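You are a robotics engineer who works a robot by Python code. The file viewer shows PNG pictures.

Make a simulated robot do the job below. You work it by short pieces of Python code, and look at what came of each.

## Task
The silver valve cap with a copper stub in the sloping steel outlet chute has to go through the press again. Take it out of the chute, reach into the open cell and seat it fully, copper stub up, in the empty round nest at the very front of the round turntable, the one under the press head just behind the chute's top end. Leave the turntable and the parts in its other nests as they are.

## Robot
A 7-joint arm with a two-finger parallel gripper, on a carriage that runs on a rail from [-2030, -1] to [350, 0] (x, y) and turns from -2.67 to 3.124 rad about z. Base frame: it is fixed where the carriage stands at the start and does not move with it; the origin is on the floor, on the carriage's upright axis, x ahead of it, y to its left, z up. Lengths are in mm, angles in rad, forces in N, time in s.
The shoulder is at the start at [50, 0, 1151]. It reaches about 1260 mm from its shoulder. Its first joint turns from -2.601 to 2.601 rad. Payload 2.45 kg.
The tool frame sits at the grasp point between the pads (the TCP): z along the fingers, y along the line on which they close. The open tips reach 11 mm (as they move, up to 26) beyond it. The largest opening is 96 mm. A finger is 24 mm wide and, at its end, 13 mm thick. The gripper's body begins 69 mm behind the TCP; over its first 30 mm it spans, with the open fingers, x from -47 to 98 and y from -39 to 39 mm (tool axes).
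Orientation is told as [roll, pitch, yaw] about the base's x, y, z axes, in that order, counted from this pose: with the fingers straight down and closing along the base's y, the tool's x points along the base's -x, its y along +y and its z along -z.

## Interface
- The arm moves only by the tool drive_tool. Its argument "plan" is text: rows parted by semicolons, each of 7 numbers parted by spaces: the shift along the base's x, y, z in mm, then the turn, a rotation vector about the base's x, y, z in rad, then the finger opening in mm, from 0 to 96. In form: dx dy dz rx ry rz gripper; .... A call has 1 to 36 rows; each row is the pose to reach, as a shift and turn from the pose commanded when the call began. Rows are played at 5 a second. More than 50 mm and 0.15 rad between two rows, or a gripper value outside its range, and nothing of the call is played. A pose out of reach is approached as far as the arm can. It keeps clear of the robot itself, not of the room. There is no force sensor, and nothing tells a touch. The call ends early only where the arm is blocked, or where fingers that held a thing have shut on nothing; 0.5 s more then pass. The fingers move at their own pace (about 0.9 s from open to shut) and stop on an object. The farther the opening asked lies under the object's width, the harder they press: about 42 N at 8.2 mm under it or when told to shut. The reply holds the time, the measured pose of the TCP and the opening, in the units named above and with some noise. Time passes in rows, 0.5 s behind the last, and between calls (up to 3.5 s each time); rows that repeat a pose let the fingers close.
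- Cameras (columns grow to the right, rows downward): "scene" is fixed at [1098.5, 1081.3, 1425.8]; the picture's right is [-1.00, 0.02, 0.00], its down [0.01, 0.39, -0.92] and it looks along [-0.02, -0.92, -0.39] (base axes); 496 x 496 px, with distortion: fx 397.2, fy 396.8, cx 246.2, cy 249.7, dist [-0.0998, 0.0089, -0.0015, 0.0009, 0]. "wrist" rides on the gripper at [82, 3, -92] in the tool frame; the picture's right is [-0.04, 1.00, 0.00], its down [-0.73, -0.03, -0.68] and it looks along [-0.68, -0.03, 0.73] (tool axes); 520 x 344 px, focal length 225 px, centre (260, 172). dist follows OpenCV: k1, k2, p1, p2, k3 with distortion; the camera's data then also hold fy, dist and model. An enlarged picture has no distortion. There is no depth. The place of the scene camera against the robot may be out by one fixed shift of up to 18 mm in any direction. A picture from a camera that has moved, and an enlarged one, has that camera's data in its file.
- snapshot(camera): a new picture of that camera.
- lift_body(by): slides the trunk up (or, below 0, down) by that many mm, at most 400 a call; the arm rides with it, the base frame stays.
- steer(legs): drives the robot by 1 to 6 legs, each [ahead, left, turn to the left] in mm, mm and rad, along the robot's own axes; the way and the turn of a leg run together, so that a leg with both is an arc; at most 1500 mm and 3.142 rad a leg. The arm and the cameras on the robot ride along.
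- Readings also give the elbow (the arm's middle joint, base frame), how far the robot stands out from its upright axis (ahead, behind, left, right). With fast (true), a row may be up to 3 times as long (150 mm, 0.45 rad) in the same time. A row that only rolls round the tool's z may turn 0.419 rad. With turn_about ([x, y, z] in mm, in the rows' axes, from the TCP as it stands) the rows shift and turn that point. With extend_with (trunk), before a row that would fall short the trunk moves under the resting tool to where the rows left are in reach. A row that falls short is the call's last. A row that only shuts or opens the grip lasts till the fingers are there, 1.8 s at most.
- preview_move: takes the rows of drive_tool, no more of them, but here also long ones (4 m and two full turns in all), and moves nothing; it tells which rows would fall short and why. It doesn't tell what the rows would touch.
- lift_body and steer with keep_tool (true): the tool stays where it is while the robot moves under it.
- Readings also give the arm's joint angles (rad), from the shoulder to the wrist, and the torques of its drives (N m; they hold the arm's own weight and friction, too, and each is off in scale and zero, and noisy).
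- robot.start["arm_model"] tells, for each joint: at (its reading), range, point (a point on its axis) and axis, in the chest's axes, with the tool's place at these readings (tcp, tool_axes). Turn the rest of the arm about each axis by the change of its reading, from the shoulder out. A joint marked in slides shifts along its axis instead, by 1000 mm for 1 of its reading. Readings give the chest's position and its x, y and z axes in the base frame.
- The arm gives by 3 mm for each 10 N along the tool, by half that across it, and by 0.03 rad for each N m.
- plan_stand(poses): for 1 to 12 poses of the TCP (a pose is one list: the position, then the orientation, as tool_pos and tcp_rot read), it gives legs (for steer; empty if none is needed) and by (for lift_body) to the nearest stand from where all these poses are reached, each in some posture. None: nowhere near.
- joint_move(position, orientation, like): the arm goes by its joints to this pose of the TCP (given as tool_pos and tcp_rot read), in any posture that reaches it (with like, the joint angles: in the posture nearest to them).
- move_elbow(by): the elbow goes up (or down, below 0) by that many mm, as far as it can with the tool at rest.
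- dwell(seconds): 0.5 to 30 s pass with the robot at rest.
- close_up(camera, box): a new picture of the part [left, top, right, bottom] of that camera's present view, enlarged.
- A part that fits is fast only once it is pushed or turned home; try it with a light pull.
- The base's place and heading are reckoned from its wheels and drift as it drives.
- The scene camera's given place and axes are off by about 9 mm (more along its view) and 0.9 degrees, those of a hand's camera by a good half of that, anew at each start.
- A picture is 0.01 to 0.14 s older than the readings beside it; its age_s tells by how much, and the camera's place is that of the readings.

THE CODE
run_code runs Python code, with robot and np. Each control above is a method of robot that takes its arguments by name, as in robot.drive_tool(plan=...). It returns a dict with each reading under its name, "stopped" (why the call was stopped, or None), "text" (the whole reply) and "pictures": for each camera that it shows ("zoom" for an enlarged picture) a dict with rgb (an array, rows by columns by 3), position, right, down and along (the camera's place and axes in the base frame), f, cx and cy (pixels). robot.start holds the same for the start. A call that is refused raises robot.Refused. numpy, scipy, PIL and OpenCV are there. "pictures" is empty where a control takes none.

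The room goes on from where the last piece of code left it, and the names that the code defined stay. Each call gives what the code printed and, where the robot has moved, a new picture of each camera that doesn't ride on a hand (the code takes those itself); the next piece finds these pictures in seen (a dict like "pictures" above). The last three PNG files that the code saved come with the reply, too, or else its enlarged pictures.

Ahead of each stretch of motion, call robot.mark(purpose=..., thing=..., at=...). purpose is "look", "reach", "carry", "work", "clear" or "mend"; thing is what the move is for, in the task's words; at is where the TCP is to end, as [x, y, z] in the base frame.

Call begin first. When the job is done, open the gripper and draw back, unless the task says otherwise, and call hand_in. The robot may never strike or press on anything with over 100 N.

Request:
begin()

```text
The code runs in /workdir/runs/start0.
t: 0.0
tool_pos: [722.1, 93.0, 1260.8]
tcp_rot: [0.001, -0.009, 0.0]
width: 96.0
joint angles: [-0.136, 2.019, 0.147, 0.147, 0.0, -2.011, 0.136]
joint torques: [-1.71, 29.14, 18.9, 14.77, -0.09, 0.1, -0.07]
elbow: [632.4, 78.1, 1435.3]
trunk travel left (down, up): [-656.0, 54.0]
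robot x, y, heading: [-1.4, -0.2, -0.002]
stands out: [769.0, 2240.0, 329.0, 219.0]
chest position: [1.0, 0.4, 1152.1]
chest axes: [[1.0, 0.0, 0.0], [0.0, 1.0, 0.0], [0.0, 0.0, 1.0]]
at 0 s; pictures: scene
```

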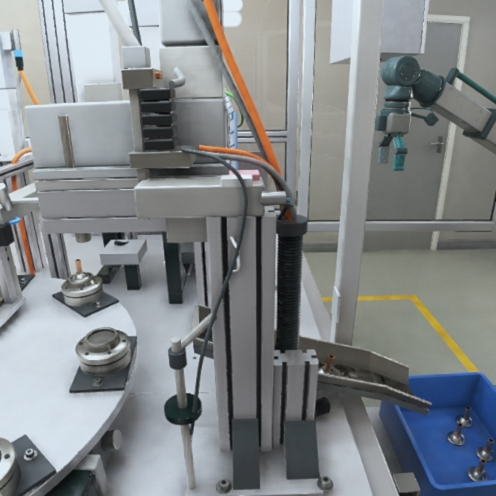

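```python
from PIL import Image
import cv2
print({k:v for k,v in robot.start.items() if k not in('pictures',)})
def sv(p,name,s=1):
    im=Image.fromarray(p['rgb'].astype(np.uint8))
    if s!=1: im=im.resize((int(im.width*s),int(im.height*s)),Image.LANCZOS)
    im.save(name)
def info(p): return {k:v for k,v in p.items() if k!='rgb'}
s0=robot.start['pictures']['scene']; print(info(s0))
r=robot.snapshot(camera='wrist'); w0=r['pictures']['wrist']; print(info(w0))
sv(w0,'w0.png',2); sv(s0,'s0.png',2)
r=robot.close_up(camera='scene',box=[280,310,440,430]); z0=r['pictures']['zoom']; print(info(z0), z0['rgb'].shape); sv(z0,'z0.png')
```

```text
{'stopped': None, 'text': 't: 0.0\ntool_pos: [722.1, 93.0, 1260.8]\ntcp_rot: [0.001, -0.009, 0.0]\nwidth: 96.0\njoint angles: [-0.136, 2.019, 0.147, 0.147, 0.0, -2.011, 0.136]\njoint torques: [-1.71, 29.14, 18.9, 14.77, -0.09, 0.1, -0.07]\nelbow: [632.4, 78.1, 1435.3]\ntrunk travel left (down, up): [-656.0, 54.0]\nrobot x, y, heading: [-1.4, -0.2, -0.002]\nstands out: [769.0, 2240.0, 329.0, 219.0]\nchest position: [1.0, 0.4, 1152.1]\nchest axes: [[1.0, 0.0, 0.0], [0.0, 1.0, 0.0], [0.0, 0.0, 1.0]]', 't': 0.0, 'tool_pos': [722.1, 93.0, 1260.8], 'tcp_rot': [0.001, -0.009, 0.0], 'width': 96.0, 'joint angles': [-0.136, 2.019, 0.147, 0.147, 0.0, -2.011, 0.136], 'joint torques': [-1.71, 29.14, 18.9, 14.77, -0.09, 0.1, -0.07], 'elbow': [632.4, 78.1, 1435.3], 'trunk travel left (down, up)': [-656.0, 54.0], 'robot x, y, heading': [-1.4, -0.2, -0.002], 'stands out': [769.0, 2240.0, 329.0, 219.0], 'chest position': [1.0, 0.4, 1152.1], 'chest axes': [[1.0, 0.0, 0.0], [0.0, 1.0, 0.0], [0.0, 0.0, 1.0]], 'arm_model': {'at': [-0.13614, 2.01917, 0.14573, 0.14573, 0.0, -2.00992, 0.13614], 'range': [[-2.56563, 2.56563], [0.66323, 2.40855], [0.0, 0.29671],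 [0.0, 0.29671], [-2.86234, 2.86234], [-2.00713, 2.00713], [-3.00197, 3.00197]], 'point': [[50.0, 0.0, -130.0], [50.0, 0.0, 0.0], [483.7, 59.4, 210.6], [631.8, 79.6, 282.5], [631.8, 79.6, 282.5], [721.0, 91.9, 325.8], [721.6, 91.9, 260.9]], 'axis': [[0.0, 0.0, -1.0], [0.1356, -0.9908, 0.0], [0.8928, 0.1222, 0.4335], [0.8928, 0.1222, 0.4335], [0.8928, 0.1222, 0.4335], [0.1356, -0.9908, 0.0001], [0.0091, 0.0012, -1.0]], 'slides': [False, False, True, True, False, False, False], 'tcp': [723.0, 92.1, 109.3], 'tool_axes': [[-1.0, 0.0, -0.0091], [0.0, 1.0, 0.0012], [0.0091, 0.0012, -1.0]]}}
{'position': array([1098.5, 1081.3, 1425.8]), 'right': array([-0.9997,  0.0231,  0.    ]), 'down': array([ 0.009 ,  0.391 , -0.9204]), 'along': array([-0.0213, -0.9201, -0.3911]), 'f': 397.2, 'cx': 246.2, 'cy': 249.7, 'fy': 396.8, 'dist': array([-0.0998,  0.0089, -0.0015,  0.0009,  0.    ]), 'model': 'radial', 'age_s': 0.123}
{'position': array([ 640.1,   95.1, 1353.1]), 'right': array([0.0406, 0.9992, 0.002 ]), 'down': array([ 0.7265, -0.0309,  0.6864]), 'along': array([ 0.6859, -0.0264, -0.7272]), 'f': 225.3, 'cx': 260.0, 'cy': 172.0, 'age_s': 0.122}
{'position': array([1098.5, 1081.3, 1425.8]), 'right': array([-0.9997,  0.0231,  0.    ]), 'down': array([ 0.009 ,  0.391 , -0.9204]), 'along': array([-0.0213, -0.9201, -0.3911]), 'f': 1163.9, 'cx': -99.5, 'cy': -118.9, 'age_s': 0.123} (496, 496, 3)
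at 0 s; pictures: w0.png, s0.png, z0.png
```

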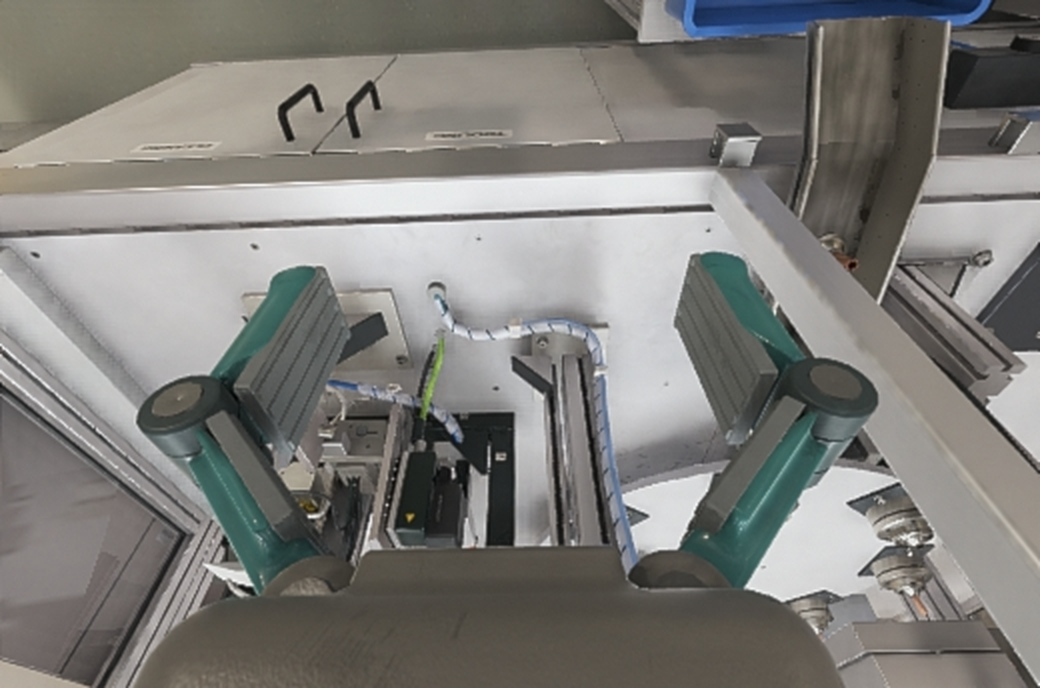

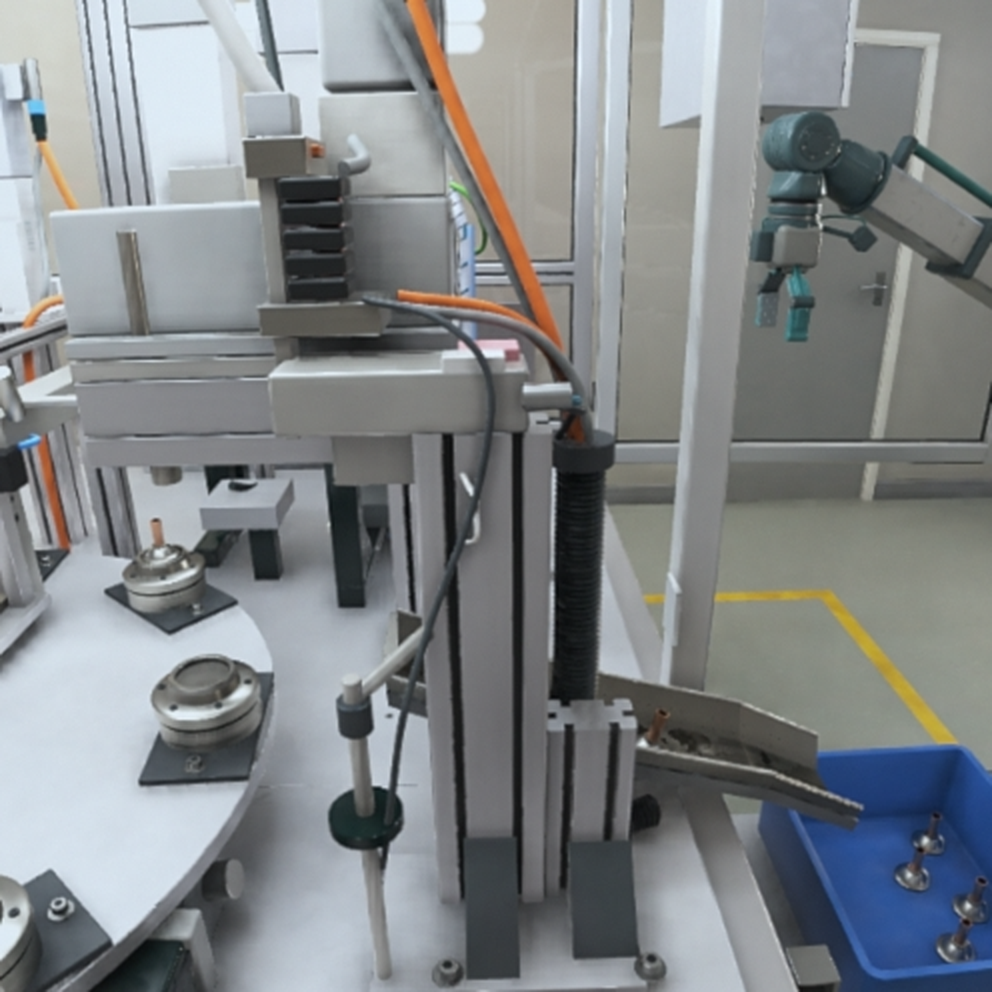

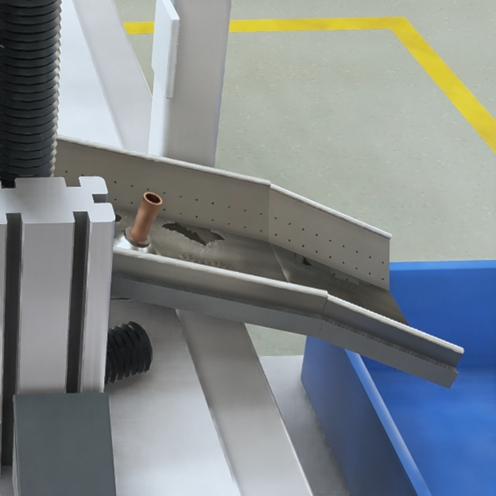

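```python
def zoom(cam,box,name=None,s=2):
    r=robot.close_up(camera=cam,box=box); z=r['pictures']['zoom']
    if name: sv(z,name,s)
    return z
zc=zoom('scene',[300,335,360,395],'a.png')
zn=zoom('scene',[60,310,145,395],'b.png')
zw=zoom('wrist',[385,95,455,165],'c.png')
for z in (zc,zn,zw): print(info(z),z['rgb'].shape)
```

```text
{'position': array([1098.5, 1081.3, 1425.8]), 'right': array([-0.9997,  0.0231,  0.    ]), 'down': array([ 0.009 ,  0.391 , -0.9204]), 'along': array([-0.0213, -0.9201, -0.3911]), 'f': 3129.1, 'cx': -423.7, 'cy': -677.6, 'age_s': 0.123} (496, 496, 3)
{'position': array([1098.5, 1081.3, 1425.8]), 'right': array([-0.9997,  0.0231,  0.    ]), 'down': array([ 0.009 ,  0.391 , -0.9204]), 'along': array([-0.0213, -0.9201, -0.3911]), 'f': 2150.1, 'cx': 1049.5, 'cy': -327.6, 'age_s': 0.123} (496, 496, 3)
{'position': array([ 640.1,   95.1, 1353.1]), 'right': array([0.0406, 0.9992, 0.002 ]), 'down': array([ 0.7265, -0.0309,  0.6864]), 'along': array([ 0.6859, -0.0264, -0.7272]), 'f': 1107.3, 'cx': -526.3, 'cy': 378.4, 'age_s': 0.122} (344, 520, 3)
at 0 s; pictures: a.png, b.png, c.png
```

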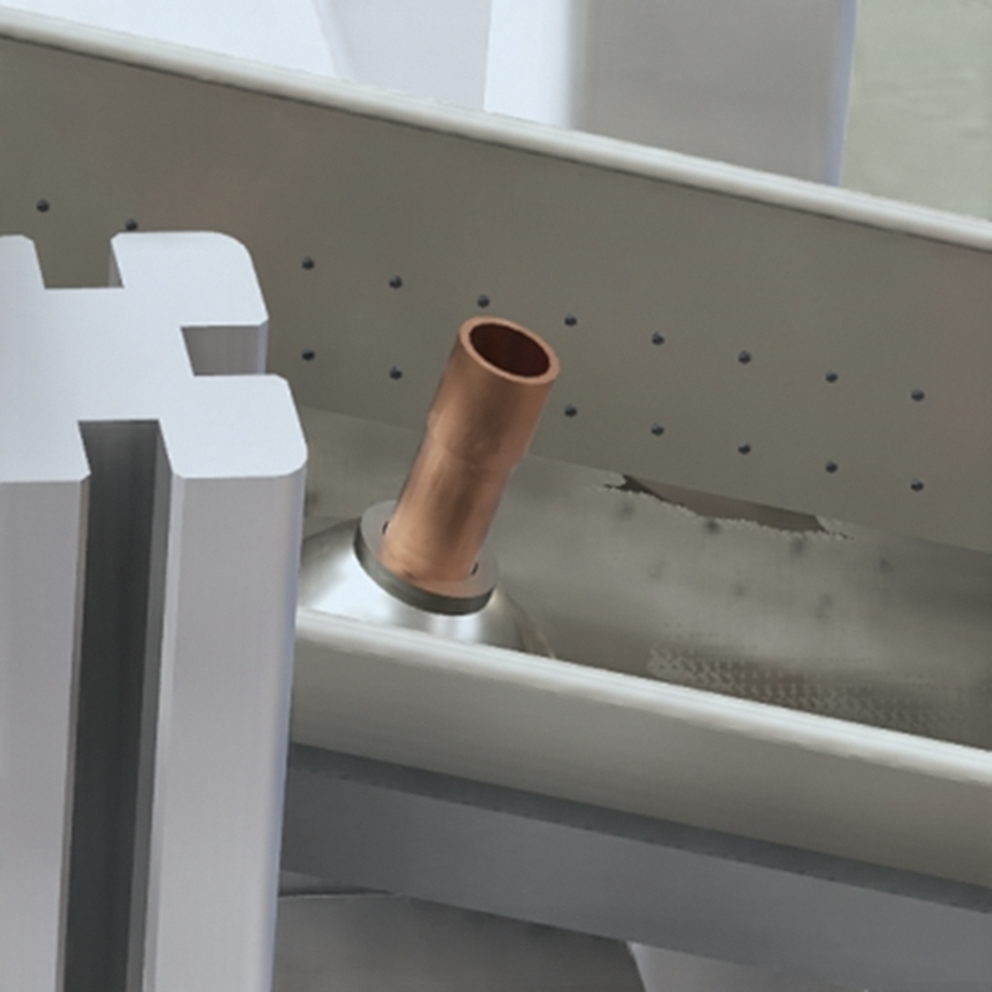

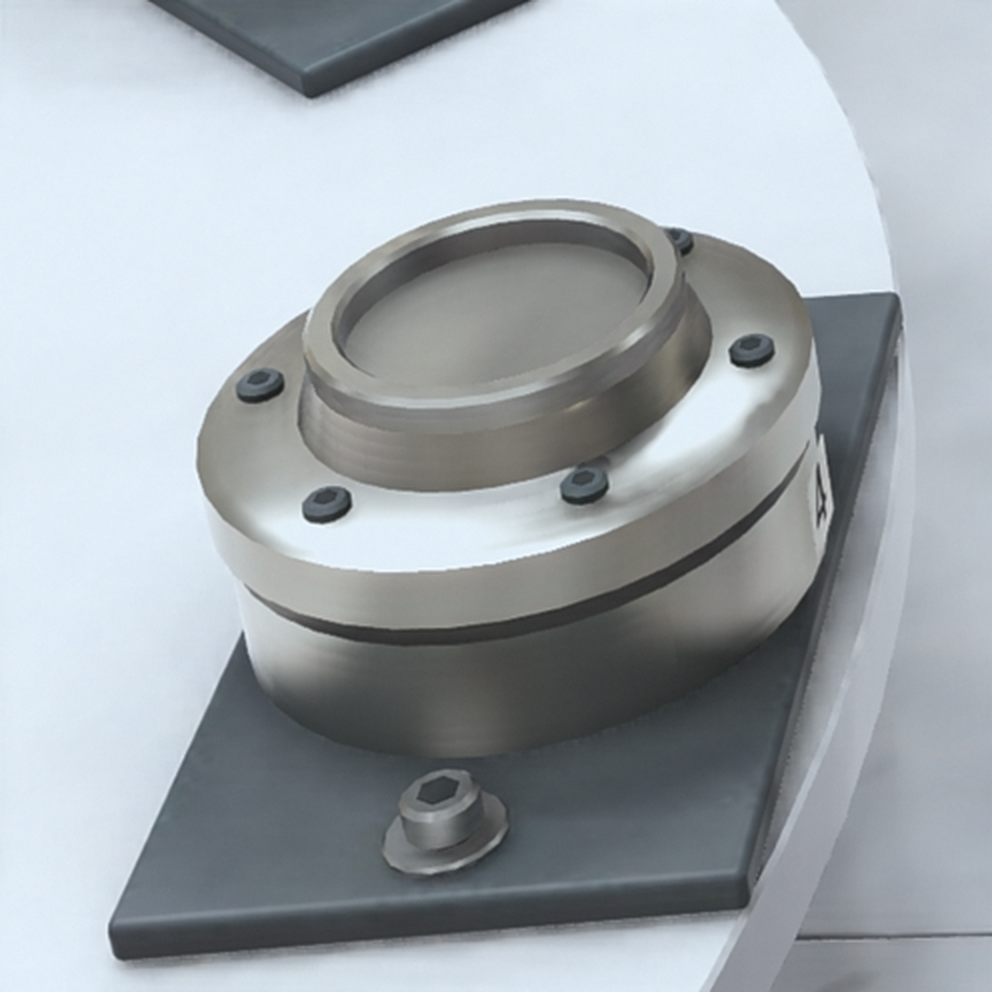

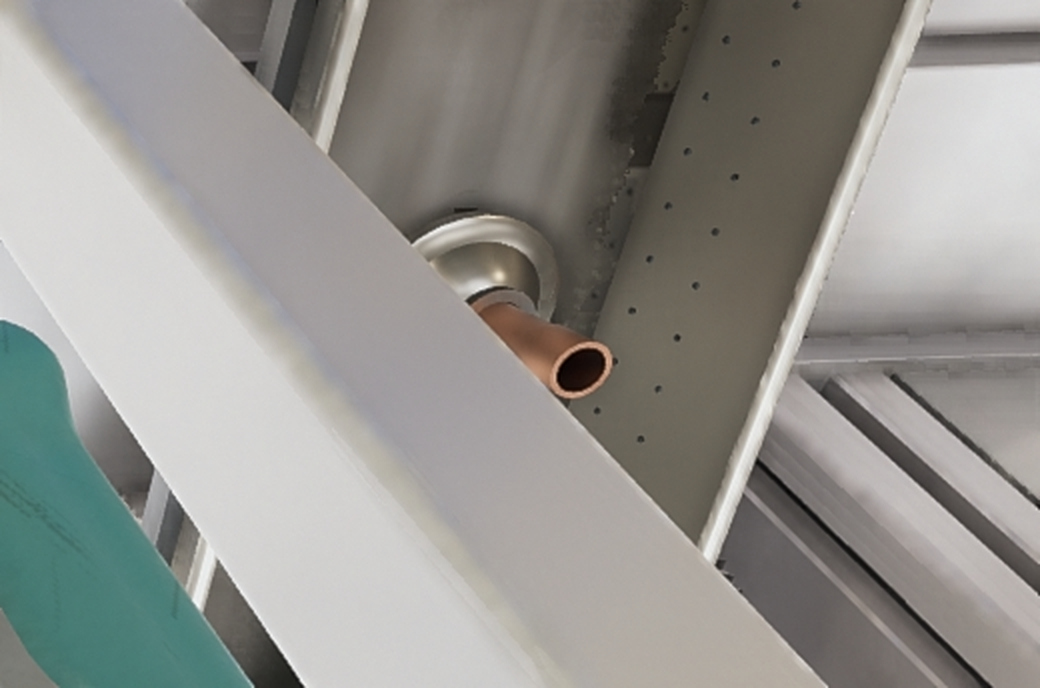

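```python
def ray(p,u,v,s=1):
    # u,v in a picture scaled by s
    u=(u+0.5)/s-0.5 if s!=1 else u; v=(v+0.5)/s-0.5 if s!=1 else v
    if 'dist' in p:
        K=np.array([[p['f'],0,p['cx']],[0,p['fy'],p['cy']],[0,0,1]])
        x,y=cv2.undistortPoints(np.array([[[u,v]]],float),K,np.array(p['dist'])).ravel()
    else:
        x=(u-p['cx'])/p['f']; y=(v-p['cy'])/p['f']
    d=x*np.array(p['right'])+y*np.array(p['down'])+np.array(p['along'])
    return np.array(p['position'],float),d/np.linalg.norm(d)
def tri(*rs):
    A=np.zeros((3,3));b=np.zeros(3)
    for o,d in rs:
        M=np.eye(3)-np.outer(d,d);A+=M;b+=M@o
    X=np.linalg.solve(A,b)
    return X.round(1),[round(float(np.linalg.norm(np.cross(X-o,d))),1) for o,d in rs]
def onp(r,ax,val):
    o,d=r; return (o+d*(val-o[ax])/d[ax]).round(1)
def proj(p,X,s=1):
    q=np.array(X,float)-p['position']; x=q@p['right']/(q@p['along']); y=q@p['down']/(q@p['along'])
    if 'dist' in p:
        k1,k2,p1,p2,k3=p['dist']; r2=x*x+y*y; g=1+k1*r2+k2*r2*r2
        x,y=x*g+2*p1*x*y+p2*(r2+2*x*x), y*g+p1*(r2+2*y*y)+2*p2*x*y
        u,v=p['f']*x+p['cx'],p['fy']*y+p['cy']
    else: u,v=p['f']*x+p['cx'],p['f']*y+p['cy']
    return np.array([(u+.5)*s-.5,(v+.5)*s-.5]).T
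print('stub top',tri(ray(zc,509,350,2),ray(zw,581,369,2)))
print('stub base',tri(ray(zc,428,552,2),ray(zw,503,315,2)))
print('chute far kink top',tri(ray(z0,270,182),ray(w0,814,160,2)))
print('chute near kink top',tri(ray(z0,327,293),ray(w0,936,155,2)))
print('chute far end top',tri(ray(z0,390,235),ray(w0,818,22,2)))
print('chute near end top',tri(ray(z0,463,350),ray(w0,949,22,2)))
z1=zoom('scene',[0,140,250,390],'a.png')
z2=zoom('scene',[430,395,496,490],'b.png')
z3=zoom('wrist',[310,170,520,344],'c.png')
```

```text
stub top (array([924.1, 453.2, 932.2]), [8.5, 8.5])
stub base (array([930.8, 453.9, 901.1]), [7.4, 7.4])
chute far kink top (array([821.3, 389.4, 893.4]), [8.8, 8.8])
chute near kink top (array([821.5, 507.3, 896.5]), [7.5, 7.5])
chute far end top (array([716.6, 378.8, 832.2]), [6.8, 6.8])
chute near end top (array([720. , 499.8, 838.1]), [7.8, 7.8])
at 0 s; pictures: a.png, b.png, c.png
```

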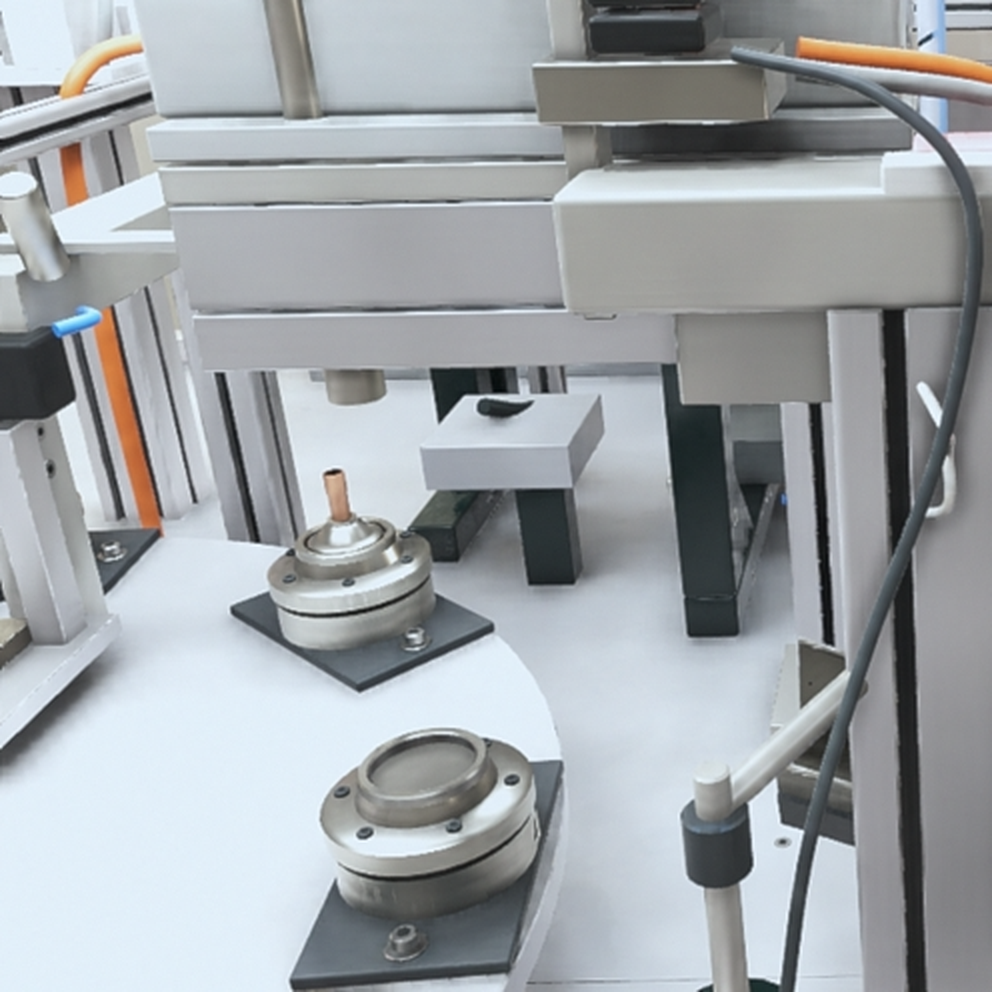

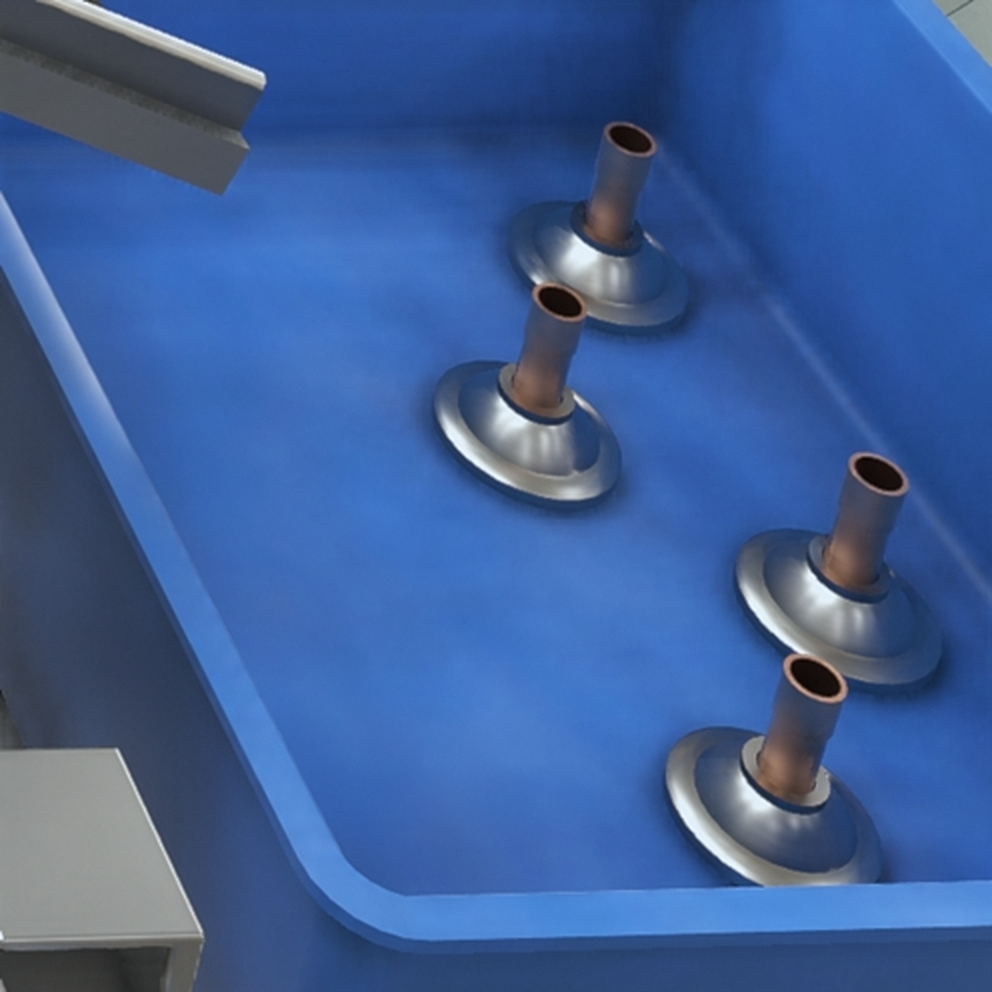

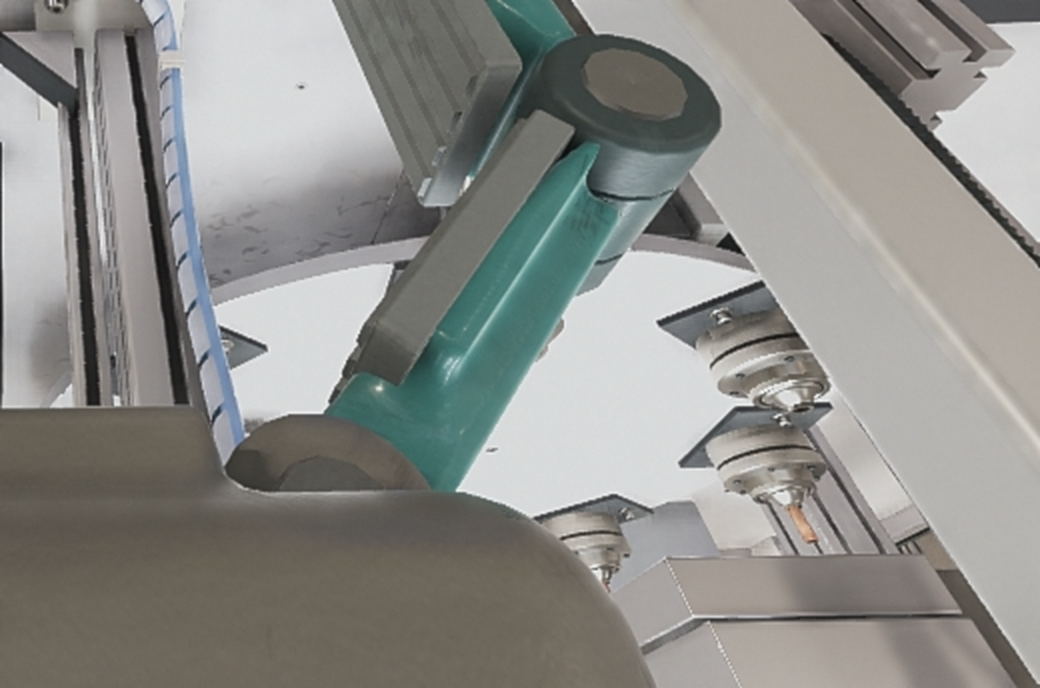

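```python
z4=zoom('scene',[100,0,350,250],'a.png')
z5=zoom('scene',[320,0,496,176],'b.png')
z6=zoom('scene',[150,200,400,450],'c.png')
```

```text
at 0 s; pictures: a.png, b.png, c.png
```

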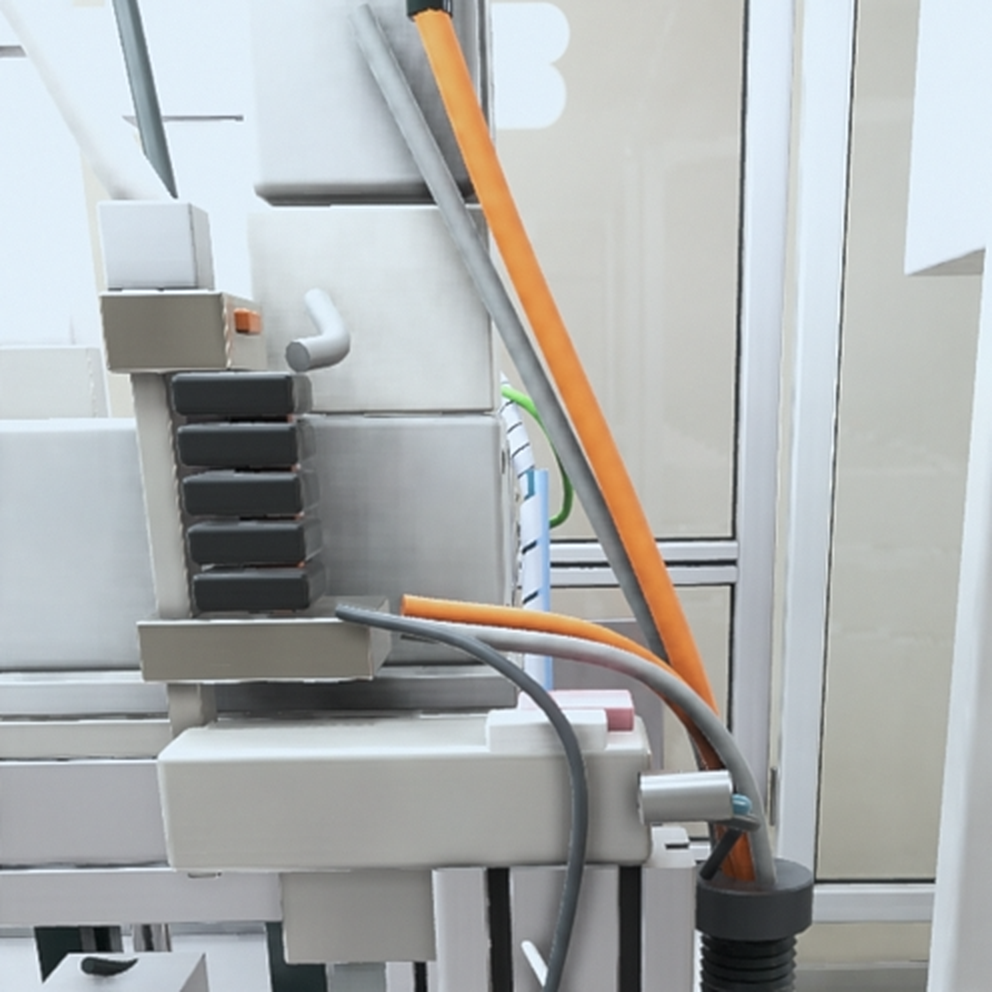

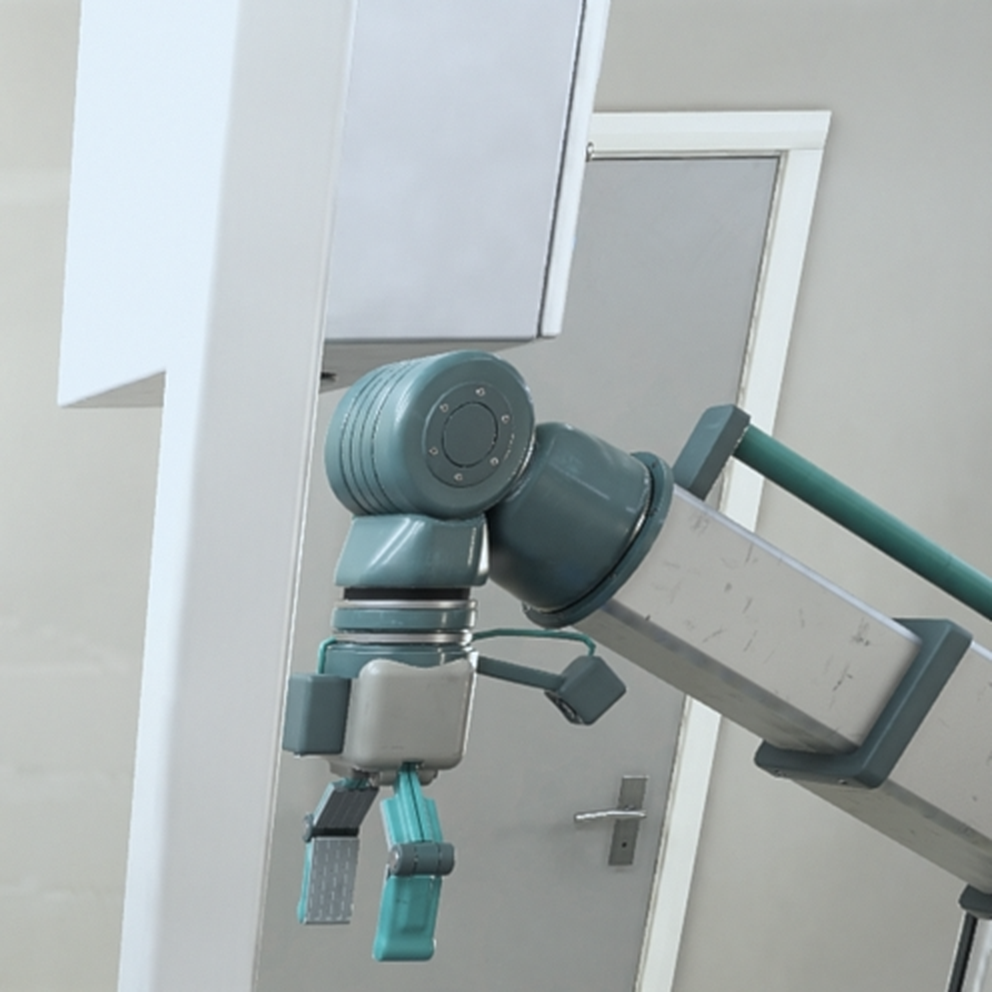

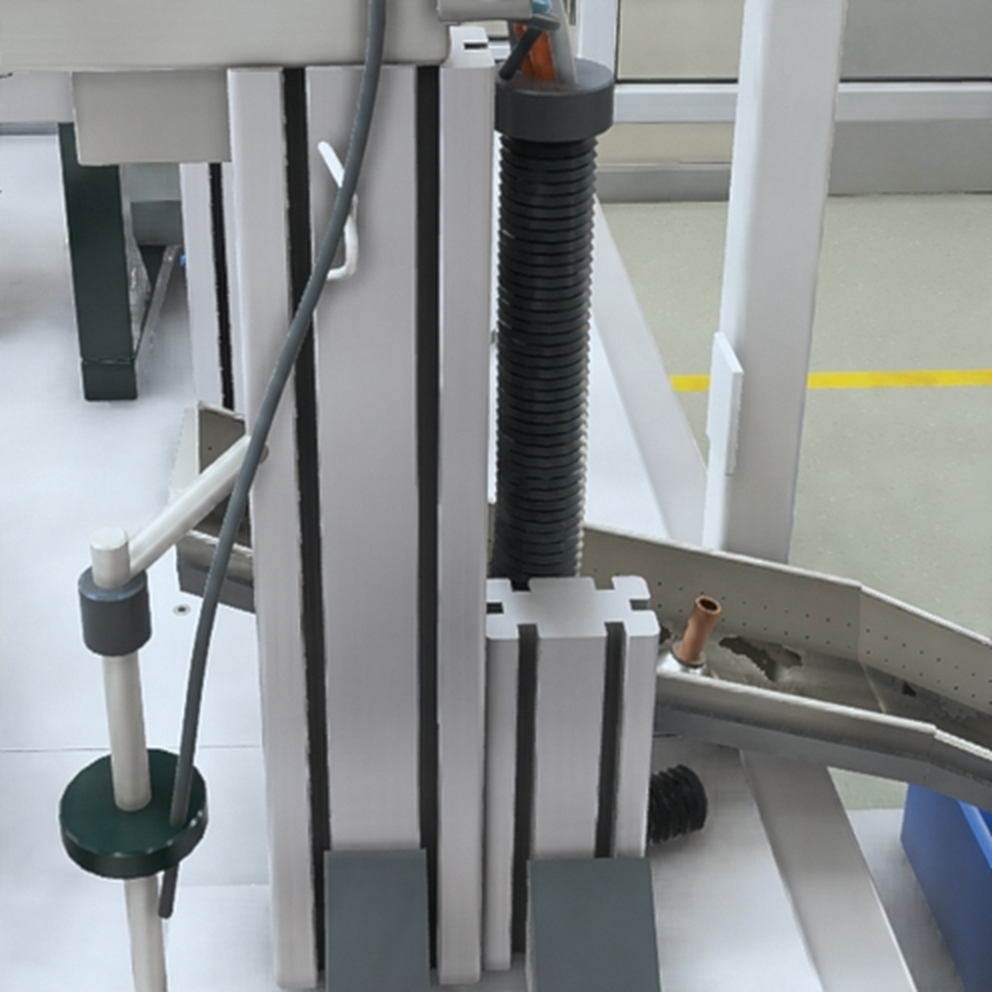

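```python
z7=zoom('wrist',[160,130,390,282],'a.png')
z8=zoom('wrist',[320,50,520,182],'b.png')
z9=zoom('wrist',[380,110,520,230],'c.png')
```

```text
at 0 s; pictures: a.png, b.png, c.png
```

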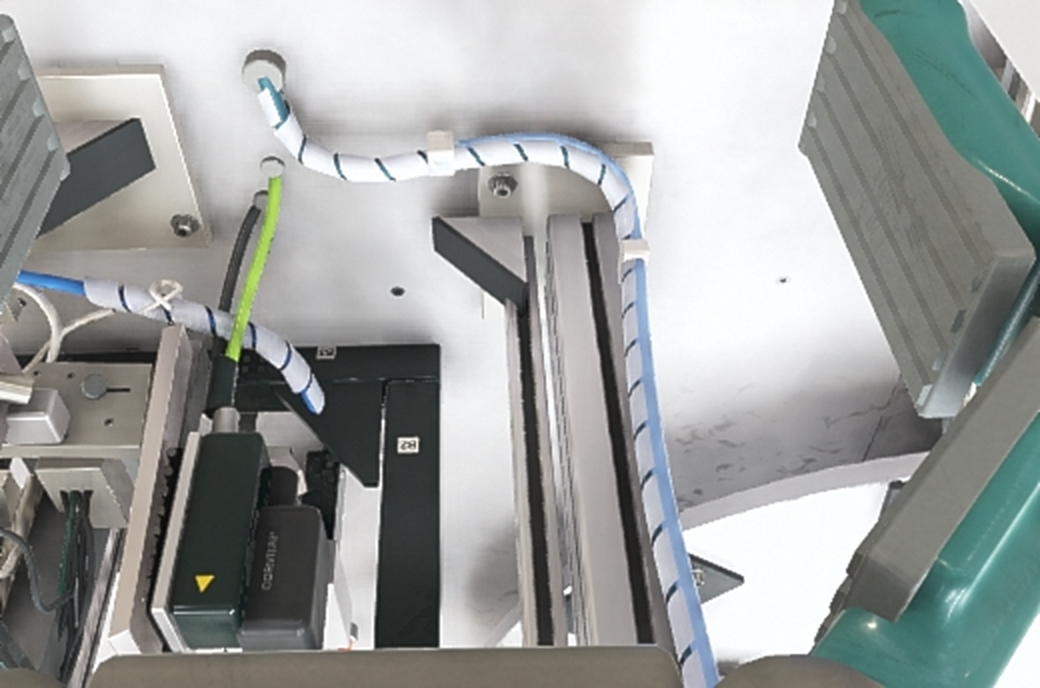

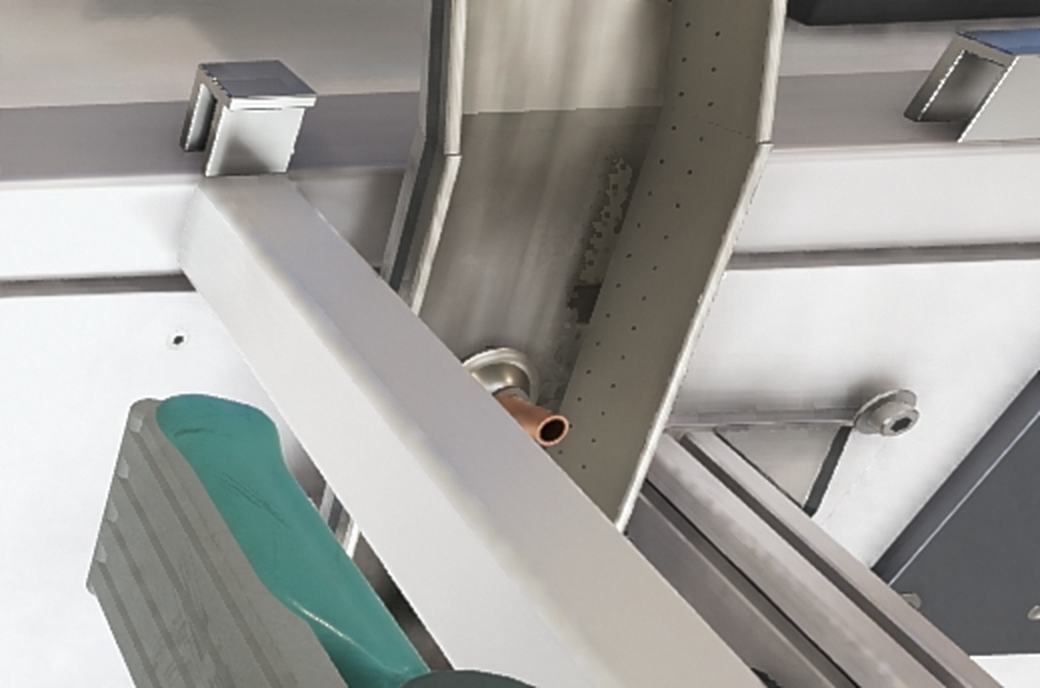

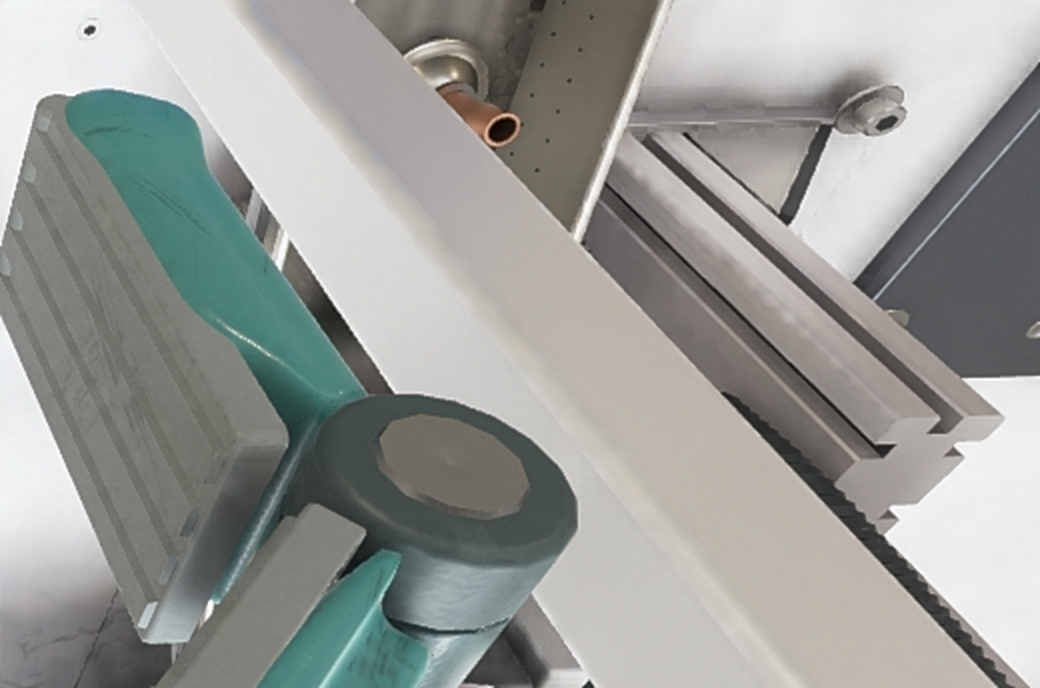

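```python
for n,X in dict(cam=(640.1,95.1,1353.1),wr=(722,92.3,1477.9),wr_face=(715,140,1477.9),tcp=(722.1,93,1260.8),tipnear=(722.1,93+48+13,1250),tipfar=(722.1,93-48,1250)).items():
    print(n,proj(z5,X,2))
print('profile top corner near/right',tri(ray(z6,659,634,2),ray(z9,1002,418,2)))
print('profile top corner far/right',tri(ray(z6,646,577,2),ray(z9,872,420,2)))
print('bolt',tri(ray(s0,651,963,2),ray(z9,886,121,2)))
# post: vertical edges
for z in (700,720,740,760,780):
    print(z,[onp(ray(z8,u,v,2),2,z) for u,v in ((200,180),(288,178),(181,268))])
for y in (300,330,360):
    print(y,[onp(ray(z6,u,v,2),1,y) for u,v in ((789,560),(846,5),(725,545),(772,5),(703,540),(742,5))])
for z in (720,750):
    print('col',z,[onp(ray(z7,u,v,2),2,z) for u,v in ((548,216),(612,214),(522,218),(654,155),(432,217))])
for z in (880,900,920,940,960):
    print('nest',z,onp(ray(zn,495,302,2),2,z),onp(ray(z1,346,540,2),2,z))
```

```text
cam [545.83749706 684.04460689]
wr [412.95004198 391.81665804]
wr_face [472.07093861 385.3803561 ]
tcp [345.40984958 881.47356293]
tipnear [388.47412043 926.93975532]
tipfar [309.5655261  887.08147818]
profile top corner near/right (array([ 984.2,  599.6, 1034.5]), [7.7, 7.7])
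profile top corner far/right (array([ 983.3,  557.7, 1031.7]), [10.0, 10.0])
bolt (array([974.2, 678.6, 865.5]), [8.0, 8.0])
700 [array([917. , 372.4, 700. ]), array([917.9, 421.5, 700. ]), array([969.5, 374.8, 700. ])]
720 [array([908.5, 363.9, 720. ]), array([909.4, 411.5, 720. ]), array([959.4, 366.2, 720. ])]
740 [array([900. , 355.4, 740. ]), array([900.9, 401.5, 740. ]), array([949.3, 357.6, 740. ])]
760 [array([891.5, 347. , 760. ]), array([892.4, 391.5, 760. ]), array([939.2, 349.1, 760. ])]
780 [array([883.1, 338.5, 780. ]), array([883.9, 381.5, 780. ]), array([929.2, 340.5, 780. ])]
300 [array([822.8, 300. , 839.7]), array([ 830.4,  300. , 1200.9]), array([864.4, 300. , 851.8]), array([ 870.4,  300. , 1201.1]), array([878.6, 300. , 855.8]), array([ 886.6,  300. , 1201.2])]
330 [array([833.4, 330. , 862.2]), array([ 840.7,  330. , 1209.5]), array([873.4, 330. , 873.8]), array([ 879.2,  330. , 1209.8]), array([887.1, 330. , 877.7]), array([ 894.7,  330. , 1209.9])]
360 [array([844. , 360. , 884.7]), array([ 851. ,  360. , 1218.2]), array([882.4, 360. , 895.9]), array([ 887.9,  360. , 1218.4]), array([895.5, 360. , 899.6]), array([ 902.9,  360. , 1218.5])]
col 720 [array([1271.2,  154.2,  720. ]), array([1271.1,  210.1,  720. ]), array([1272.7,  131.5,  720. ]), array([1203.7,  240.2,  720. ]), array([1268.1,   52.7,  720. ])]
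col 750 [array([1241.3,  151.4,  750. ]), array([1241.2,  204.6,  750. ]), array([1242.7,  129.8,  750. ]), array([1177. ,  233.3,  750. ]), array([1238.4,   54.7,  750. ])]
nest 880 [1422.5  310.3  880. ] [1580.5    6.3  880. ]
nest 900 [1410.6  338.5  900. ] [1562.8   45.7  900. ]
nest 920 [1398.7  366.8  920. ] [1545.2   85.1  920. ]
nest 940 [1386.9  395.1  940. ] [1527.5  124.5  940. ]
nest 960 [1375.   423.3  960. ] [1509.9  163.8  960. ]
at 0 s; pictures: none, as the robot has not moved
```

```python
from scipy.spatial.transform import Rotation as Rot
from scipy.optimize import least_squares
am=robot.start['arm_model']; Q0=np.array(am['at']); RNG=np.array(am['range'])
R0=np.diag([-1.,1,-1])
def fk(q,chest=(0,0,1151.5),allp=False):
    R=np.eye(3);t=np.zeros(3);pts=[]
    for i in range(7):
        a=np.array(am['axis'][i]);a=a/np.linalg.norm(a);p=np.array(am['point'][i]);d=q[i]-Q0[i]
        if am['slides'][i]: t=t+R@a*d*1000
        else:
            Ri=Rot.from_rotvec(a*d).as_matrix(); t=t+R@(p-Ri@p); R=R@Ri
        pts.append(R@p+t+chest)
    P=R@np.array(am['tcp'])+t+chest; Rt=R@np.array(am['tool_axes']).T
    return (P,Rt,pts) if allp else (P,Rt)
def ik(P,R,q0,chest=(0,0,1151.5)):
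    def ex(x): return np.array([x[0],x[1],x[2],x[2],x[3],x[4],x[5]])
    def f(x):
        p,r=fk(ex(x),chest); return np.r_[(p-P)/200,Rot.from_matrix(r@R.T).as_rotvec()]
    s=least_squares(f,[q0[0],q0[1],(q0[2]+q0[3])/2,q0[4],q0[5],q0[6]]); return ex(s.x)
def Rrpy(rpy): return Rot.from_euler('xyz',rpy).as_matrix()@R0
def rpyR(R): return Rot.from_matrix(R@R0.T).as_euler('xyz')
def Rtool(head,down):
    h,d=np.radians(head),np.radians(down)
    z=np.array([np.cos(h)*np.cos(d),np.sin(h)*np.cos(d),-np.sin(d)]); y=np.array([np.sin(h),-np.cos(h),0]); x=np.cross(y,z)
    return np.c_[x,y,z]
print(Rtool(0,0)); print(Rrpy(robot.start['tcp_rot']).round(3))
PA=np.array([765,235,1185.]); RA=Rtool(5,10)
for g in ([-.4,1.7,.05,.05,.8,-.5,2.3],[-.4,1.7,.05,.05,-.8,-.5,-2.3]):
    print(ik(PA,RA,g).round(3))
PB=np.array([800,453,960.]); RB=Rtool(0,8)
for g in ([-.4,1.7,.05,.05,1.5,-.5,1.5],[-.4,1.7,.05,.05,-1.5,-.5,-1.5]):
    print(ik(PB,RB,g).round(3))
```

```text
[[ 0.  0.  1.]
 [ 0. -1.  0.]
 [ 1.  0. -0.]]
[[-1.    -0.     0.009]
 [ 0.     1.     0.001]
 [-0.009  0.001 -1.   ]]
[-0.407  1.7    0.046  0.046 -0.813 -0.44   3.962]
[-0.407  1.7    0.046  0.046 -0.813 -0.44  -2.321]
[-0.702  1.345  0.13   0.13   1.518  0.695  1.757]
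[-0.702  1.345  0.13   0.13  -1.624 -0.695 -1.385]
at 0 s; pictures: none, as the robot has not moved
```

```python
cmdP=np.array(robot.start['tool_pos']); cmdR=Rrpy(robot.start['tcp_rot'])
last=robot.start
def rows_for(poses):
    out=[]
    for P,R,g in poses:
        rv=Rot.from_matrix(R@cmdR.T).as_rotvec(); d=np.array(P)-cmdP
        out.append('%.2f %.2f %.2f %.4f %.4f %.4f %.1f'%(*d,*rv,g))
    return '; '.join(out)
def steps(poses):
    pp,pr=cmdP,cmdR;o=[]
    for P,R,g in poses:
        o.append((round(float(np.linalg.norm(P-pp)),1),round(float(Rot.from_matrix(R@pr.T).magnitude()),3)));pp,pr=P,R
    return o
qs=np.array(robot.start['joint angles']); qA=ik(PA,RA,[-.4,1.7,.05,.05,-.8,-.5,-2.3])
N=26;poses=[];q=qs
for i in range(1,N+1):
    s=i/N
    p,R=fk(qs+(qA-qs)*s); R=Rot.from_matrix(R).as_matrix()
    P=cmdP+(PA-cmdP)*s
    if i==N: R=RA
    poses.append((P,R,96-26*s)); q=ik(P,R,q)
    print(P.round(),'cam',(P+R@[100,0,-95]).round(),'wr',(P-R[:,2]*216.5).round(),q.round(2))
print(steps(poses))
print(robot.preview_move(plan=rows_for(poses))['text'])
```

```text
[ 724.   98. 1258.] cam [ 619.   91. 1347.] wr [ 711.  103. 1474.] [-0.15  2.02  0.14  0.14 -0.03 -1.96  0.05]
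[ 725.  104. 1255.] cam [ 617.   89. 1339.] wr [ 701.  113. 1470.] [-0.17  2.02  0.14  0.14 -0.06 -1.92 -0.04]
[ 727.  109. 1252.] cam [ 617.   87. 1332.] wr [ 692.  123. 1465.] [-0.19  2.02  0.13  0.13 -0.1  -1.87 -0.13]
[ 729.  115. 1249.] cam [ 617.   85. 1325.] wr [ 682.  133. 1460.] [-0.21  2.02  0.13  0.13 -0.13 -1.82 -0.22]
[ 730.  120. 1246.] cam [ 619.   83. 1319.] wr [ 673.  143. 1454.] [-0.23  2.01  0.12  0.12 -0.17 -1.77 -0.31]
[ 732.  126. 1243.] cam [ 622.   81. 1313.] wr [ 663.  153. 1447.] [-0.24  2.01  0.12  0.12 -0.2  -1.72 -0.4 ]
[ 734.  131. 1240.] cam [ 625.   80. 1309.] wr [ 654.  162. 1439.] [-0.26  2.    0.11  0.11 -0.24 -1.67 -0.49]
[ 735.  137. 1237.] cam [ 630.   79. 1305.] wr [ 645.  171. 1431.] [-0.28  2.    0.11  0.11 -0.27 -1.61 -0.58]
[ 737.  142. 1235.] cam [ 635.   78. 1302.] wr [ 636.  180. 1422.] [-0.3   1.99  0.11  0.11 -0.31 -1.56 -0.68]
[ 739.  148. 1232.] cam [ 641.   79. 1300.] wr [ 627.  188. 1413.] [-0.31  1.98  0.1   0.1  -0.34 -1.51 -0.77]
[ 740.  153. 1229.] cam [ 647.   80. 1299.] wr [ 619.  195. 1403.] [-0.33  1.97  0.1   0.1  -0.38 -1.45 -0.86]
[ 742.  159. 1226.] cam [ 653.   83. 1299.] wr [ 611.  202. 1392.] [-0.35  1.95  0.09  0.09 -0.41 -1.39 -0.95]
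[ 744.  164. 1223.] cam [ 660.   86. 1300.] wr [ 603.  209. 1381.] [-0.36  1.94  0.09  0.09 -0.45 -1.34 -1.05]
[ 745.  169. 1220.] cam [ 666.   91. 1301.] wr [ 596.  214. 1370.] [-0.37  1.93  0.08  0.08 -0.48 -1.28 -1.14]
[ 747.  175. 1217.] cam [ 672.   97. 1303.] wr [ 589.  219. 1358.] [-0.39  1.91  0.08  0.08 -0.52 -1.21 -1.24]
[ 748.  180. 1214.] cam [ 678.  105. 1305.] wr [ 582.  222. 1346.] [-0.4   1.9   0.07  0.07 -0.55 -1.15 -1.33]
[ 750.  186. 1211.] cam [ 683.  113. 1307.] wr [ 576.  226. 1334.] [-0.41  1.88  0.07  0.07 -0.58 -1.09 -1.42]
[ 752.  191. 1208.] cam [ 687.  123. 1309.] wr [ 571.  228. 1321.] [-0.41  1.86  0.07  0.07 -0.61 -1.02 -1.52]
[ 753.  197. 1205.] cam [ 691.  134. 1311.] wr [ 566.  229. 1309.] [-0.42  1.84  0.06  0.06 -0.64 -0.96 -1.62]
[ 755.  202. 1202.] cam [ 694.  146. 1313.] wr [ 562.  230. 1296.] [-0.42  1.82  0.06  0.06 -0.67 -0.89 -1.71]
[ 757.  208. 1200.] cam [ 696.  159. 1313.] wr [ 558.  229. 1283.] [-0.42  1.8   0.06  0.06 -0.7  -0.82 -1.81]
[ 758.  213. 1197.] cam [ 696.  172. 1313.] wr [ 555.  228. 1271.] [-0.42  1.78  0.05  0.05 -0.73 -0.74 -1.91]
[ 760.  219. 1194.] cam [ 696.  186. 1312.] wr [ 553.  226. 1258.] [-0.42  1.76  0.05  0.05 -0.75 -0.67 -2.01]
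[ 762.  224. 1191.] cam [ 695.  200. 1309.] wr [ 552.  224. 1246.] [-0.42  1.74  0.05  0.05 -0.77 -0.6  -2.11]
[ 763.  230. 1188.] cam [ 692.  215. 1305.] wr [ 552.  220. 1234.] [-0.41  1.72  0.05  0.05 -0.8  -0.52 -2.21]
[ 765.  235. 1185.] cam [ 689.  228. 1300.] wr [ 553.  216. 1223.] [-0.41  1.7   0.05  0.05 -0.81 -0.44 -2.32]
[(6.4, 0.108), (6.4, 0.11), (6.4, 0.112), (6.4, 0.114), (6.4, 0.116), (6.4, 0.118), (6.4, 0.12), (6.4, 0.122), (6.4, 0.124), (6.4, 0.125), (6.4, 0.127), (6.4, 0.128), (6.4, 0.13), (6.4, 0.131), (6.4, 0.133), (6.4, 0.134), (6.4, 0.135), (6.4, 0.136), (6.4, 0.137), (6.4, 0.138), (6.4, 0.139), (6.4, 0.139), (6.4, 0.14), (6.4, 0.141), (6.4, 0.141), (6.4, 0.141)]
would fall short: row 26 (row 26: joint 7 at its end (1 is at the shoulder); short by 3.0 mm and 0.314 rad; another posture of the arm reaches the last pose; with extend_with the robot looks for a place from which the rows are in reach)
at 0 s; pictures: scene
```

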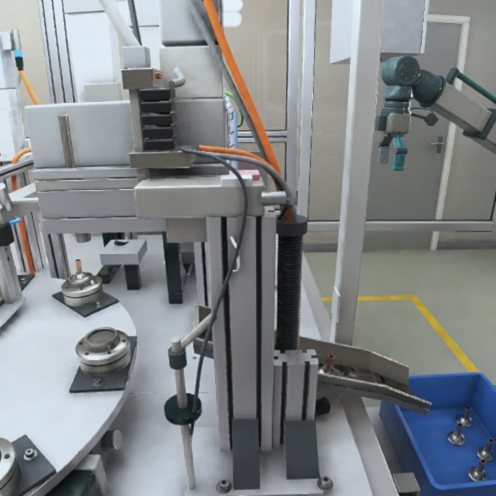

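```python
print(rows_for(poses).split(';')[-3:])
def rows_for(poses):
    out=[];prev=np.zeros(3)
    for P,R,g in poses:
        rv=Rot.from_matrix(R@cmdR.T).as_rotvec(); d=np.array(P)-cmdP
        n=np.linalg.norm(rv)
        if n>1e-6:
            alt=rv*(n-2*np.pi)/n
            if np.linalg.norm(alt-prev)<np.linalg.norm(rv-prev): rv=alt
        prev=rv
        out.append('%.2f %.2f %.2f %.4f %.4f %.4f %.1f'%(*d,*rv,g))
    return '; '.join(out)
print(rows_for(poses).split(';')[-3:])
print(robot.preview_move(plan=rows_for(poses))['text'])
```

```text
[' 39.60 131.08 -69.97 -1.8090 -0.2166 2.3254 72.0', ' 41.25 136.54 -72.88 -1.9382 -0.1582 2.3910 71.0', ' 42.90 142.00 -75.80 1.9859 0.0879 -2.3452 70.0']
[' 39.60 131.08 -69.97 -1.8090 -0.2166 2.3254 72.0', ' 41.25 136.54 -72.88 -1.9382 -0.1582 2.3910 71.0', ' 42.90 142.00 -75.80 -2.0728 -0.0917 2.4478 70.0']
every row is in reach
at 0 s; pictures: scene
```

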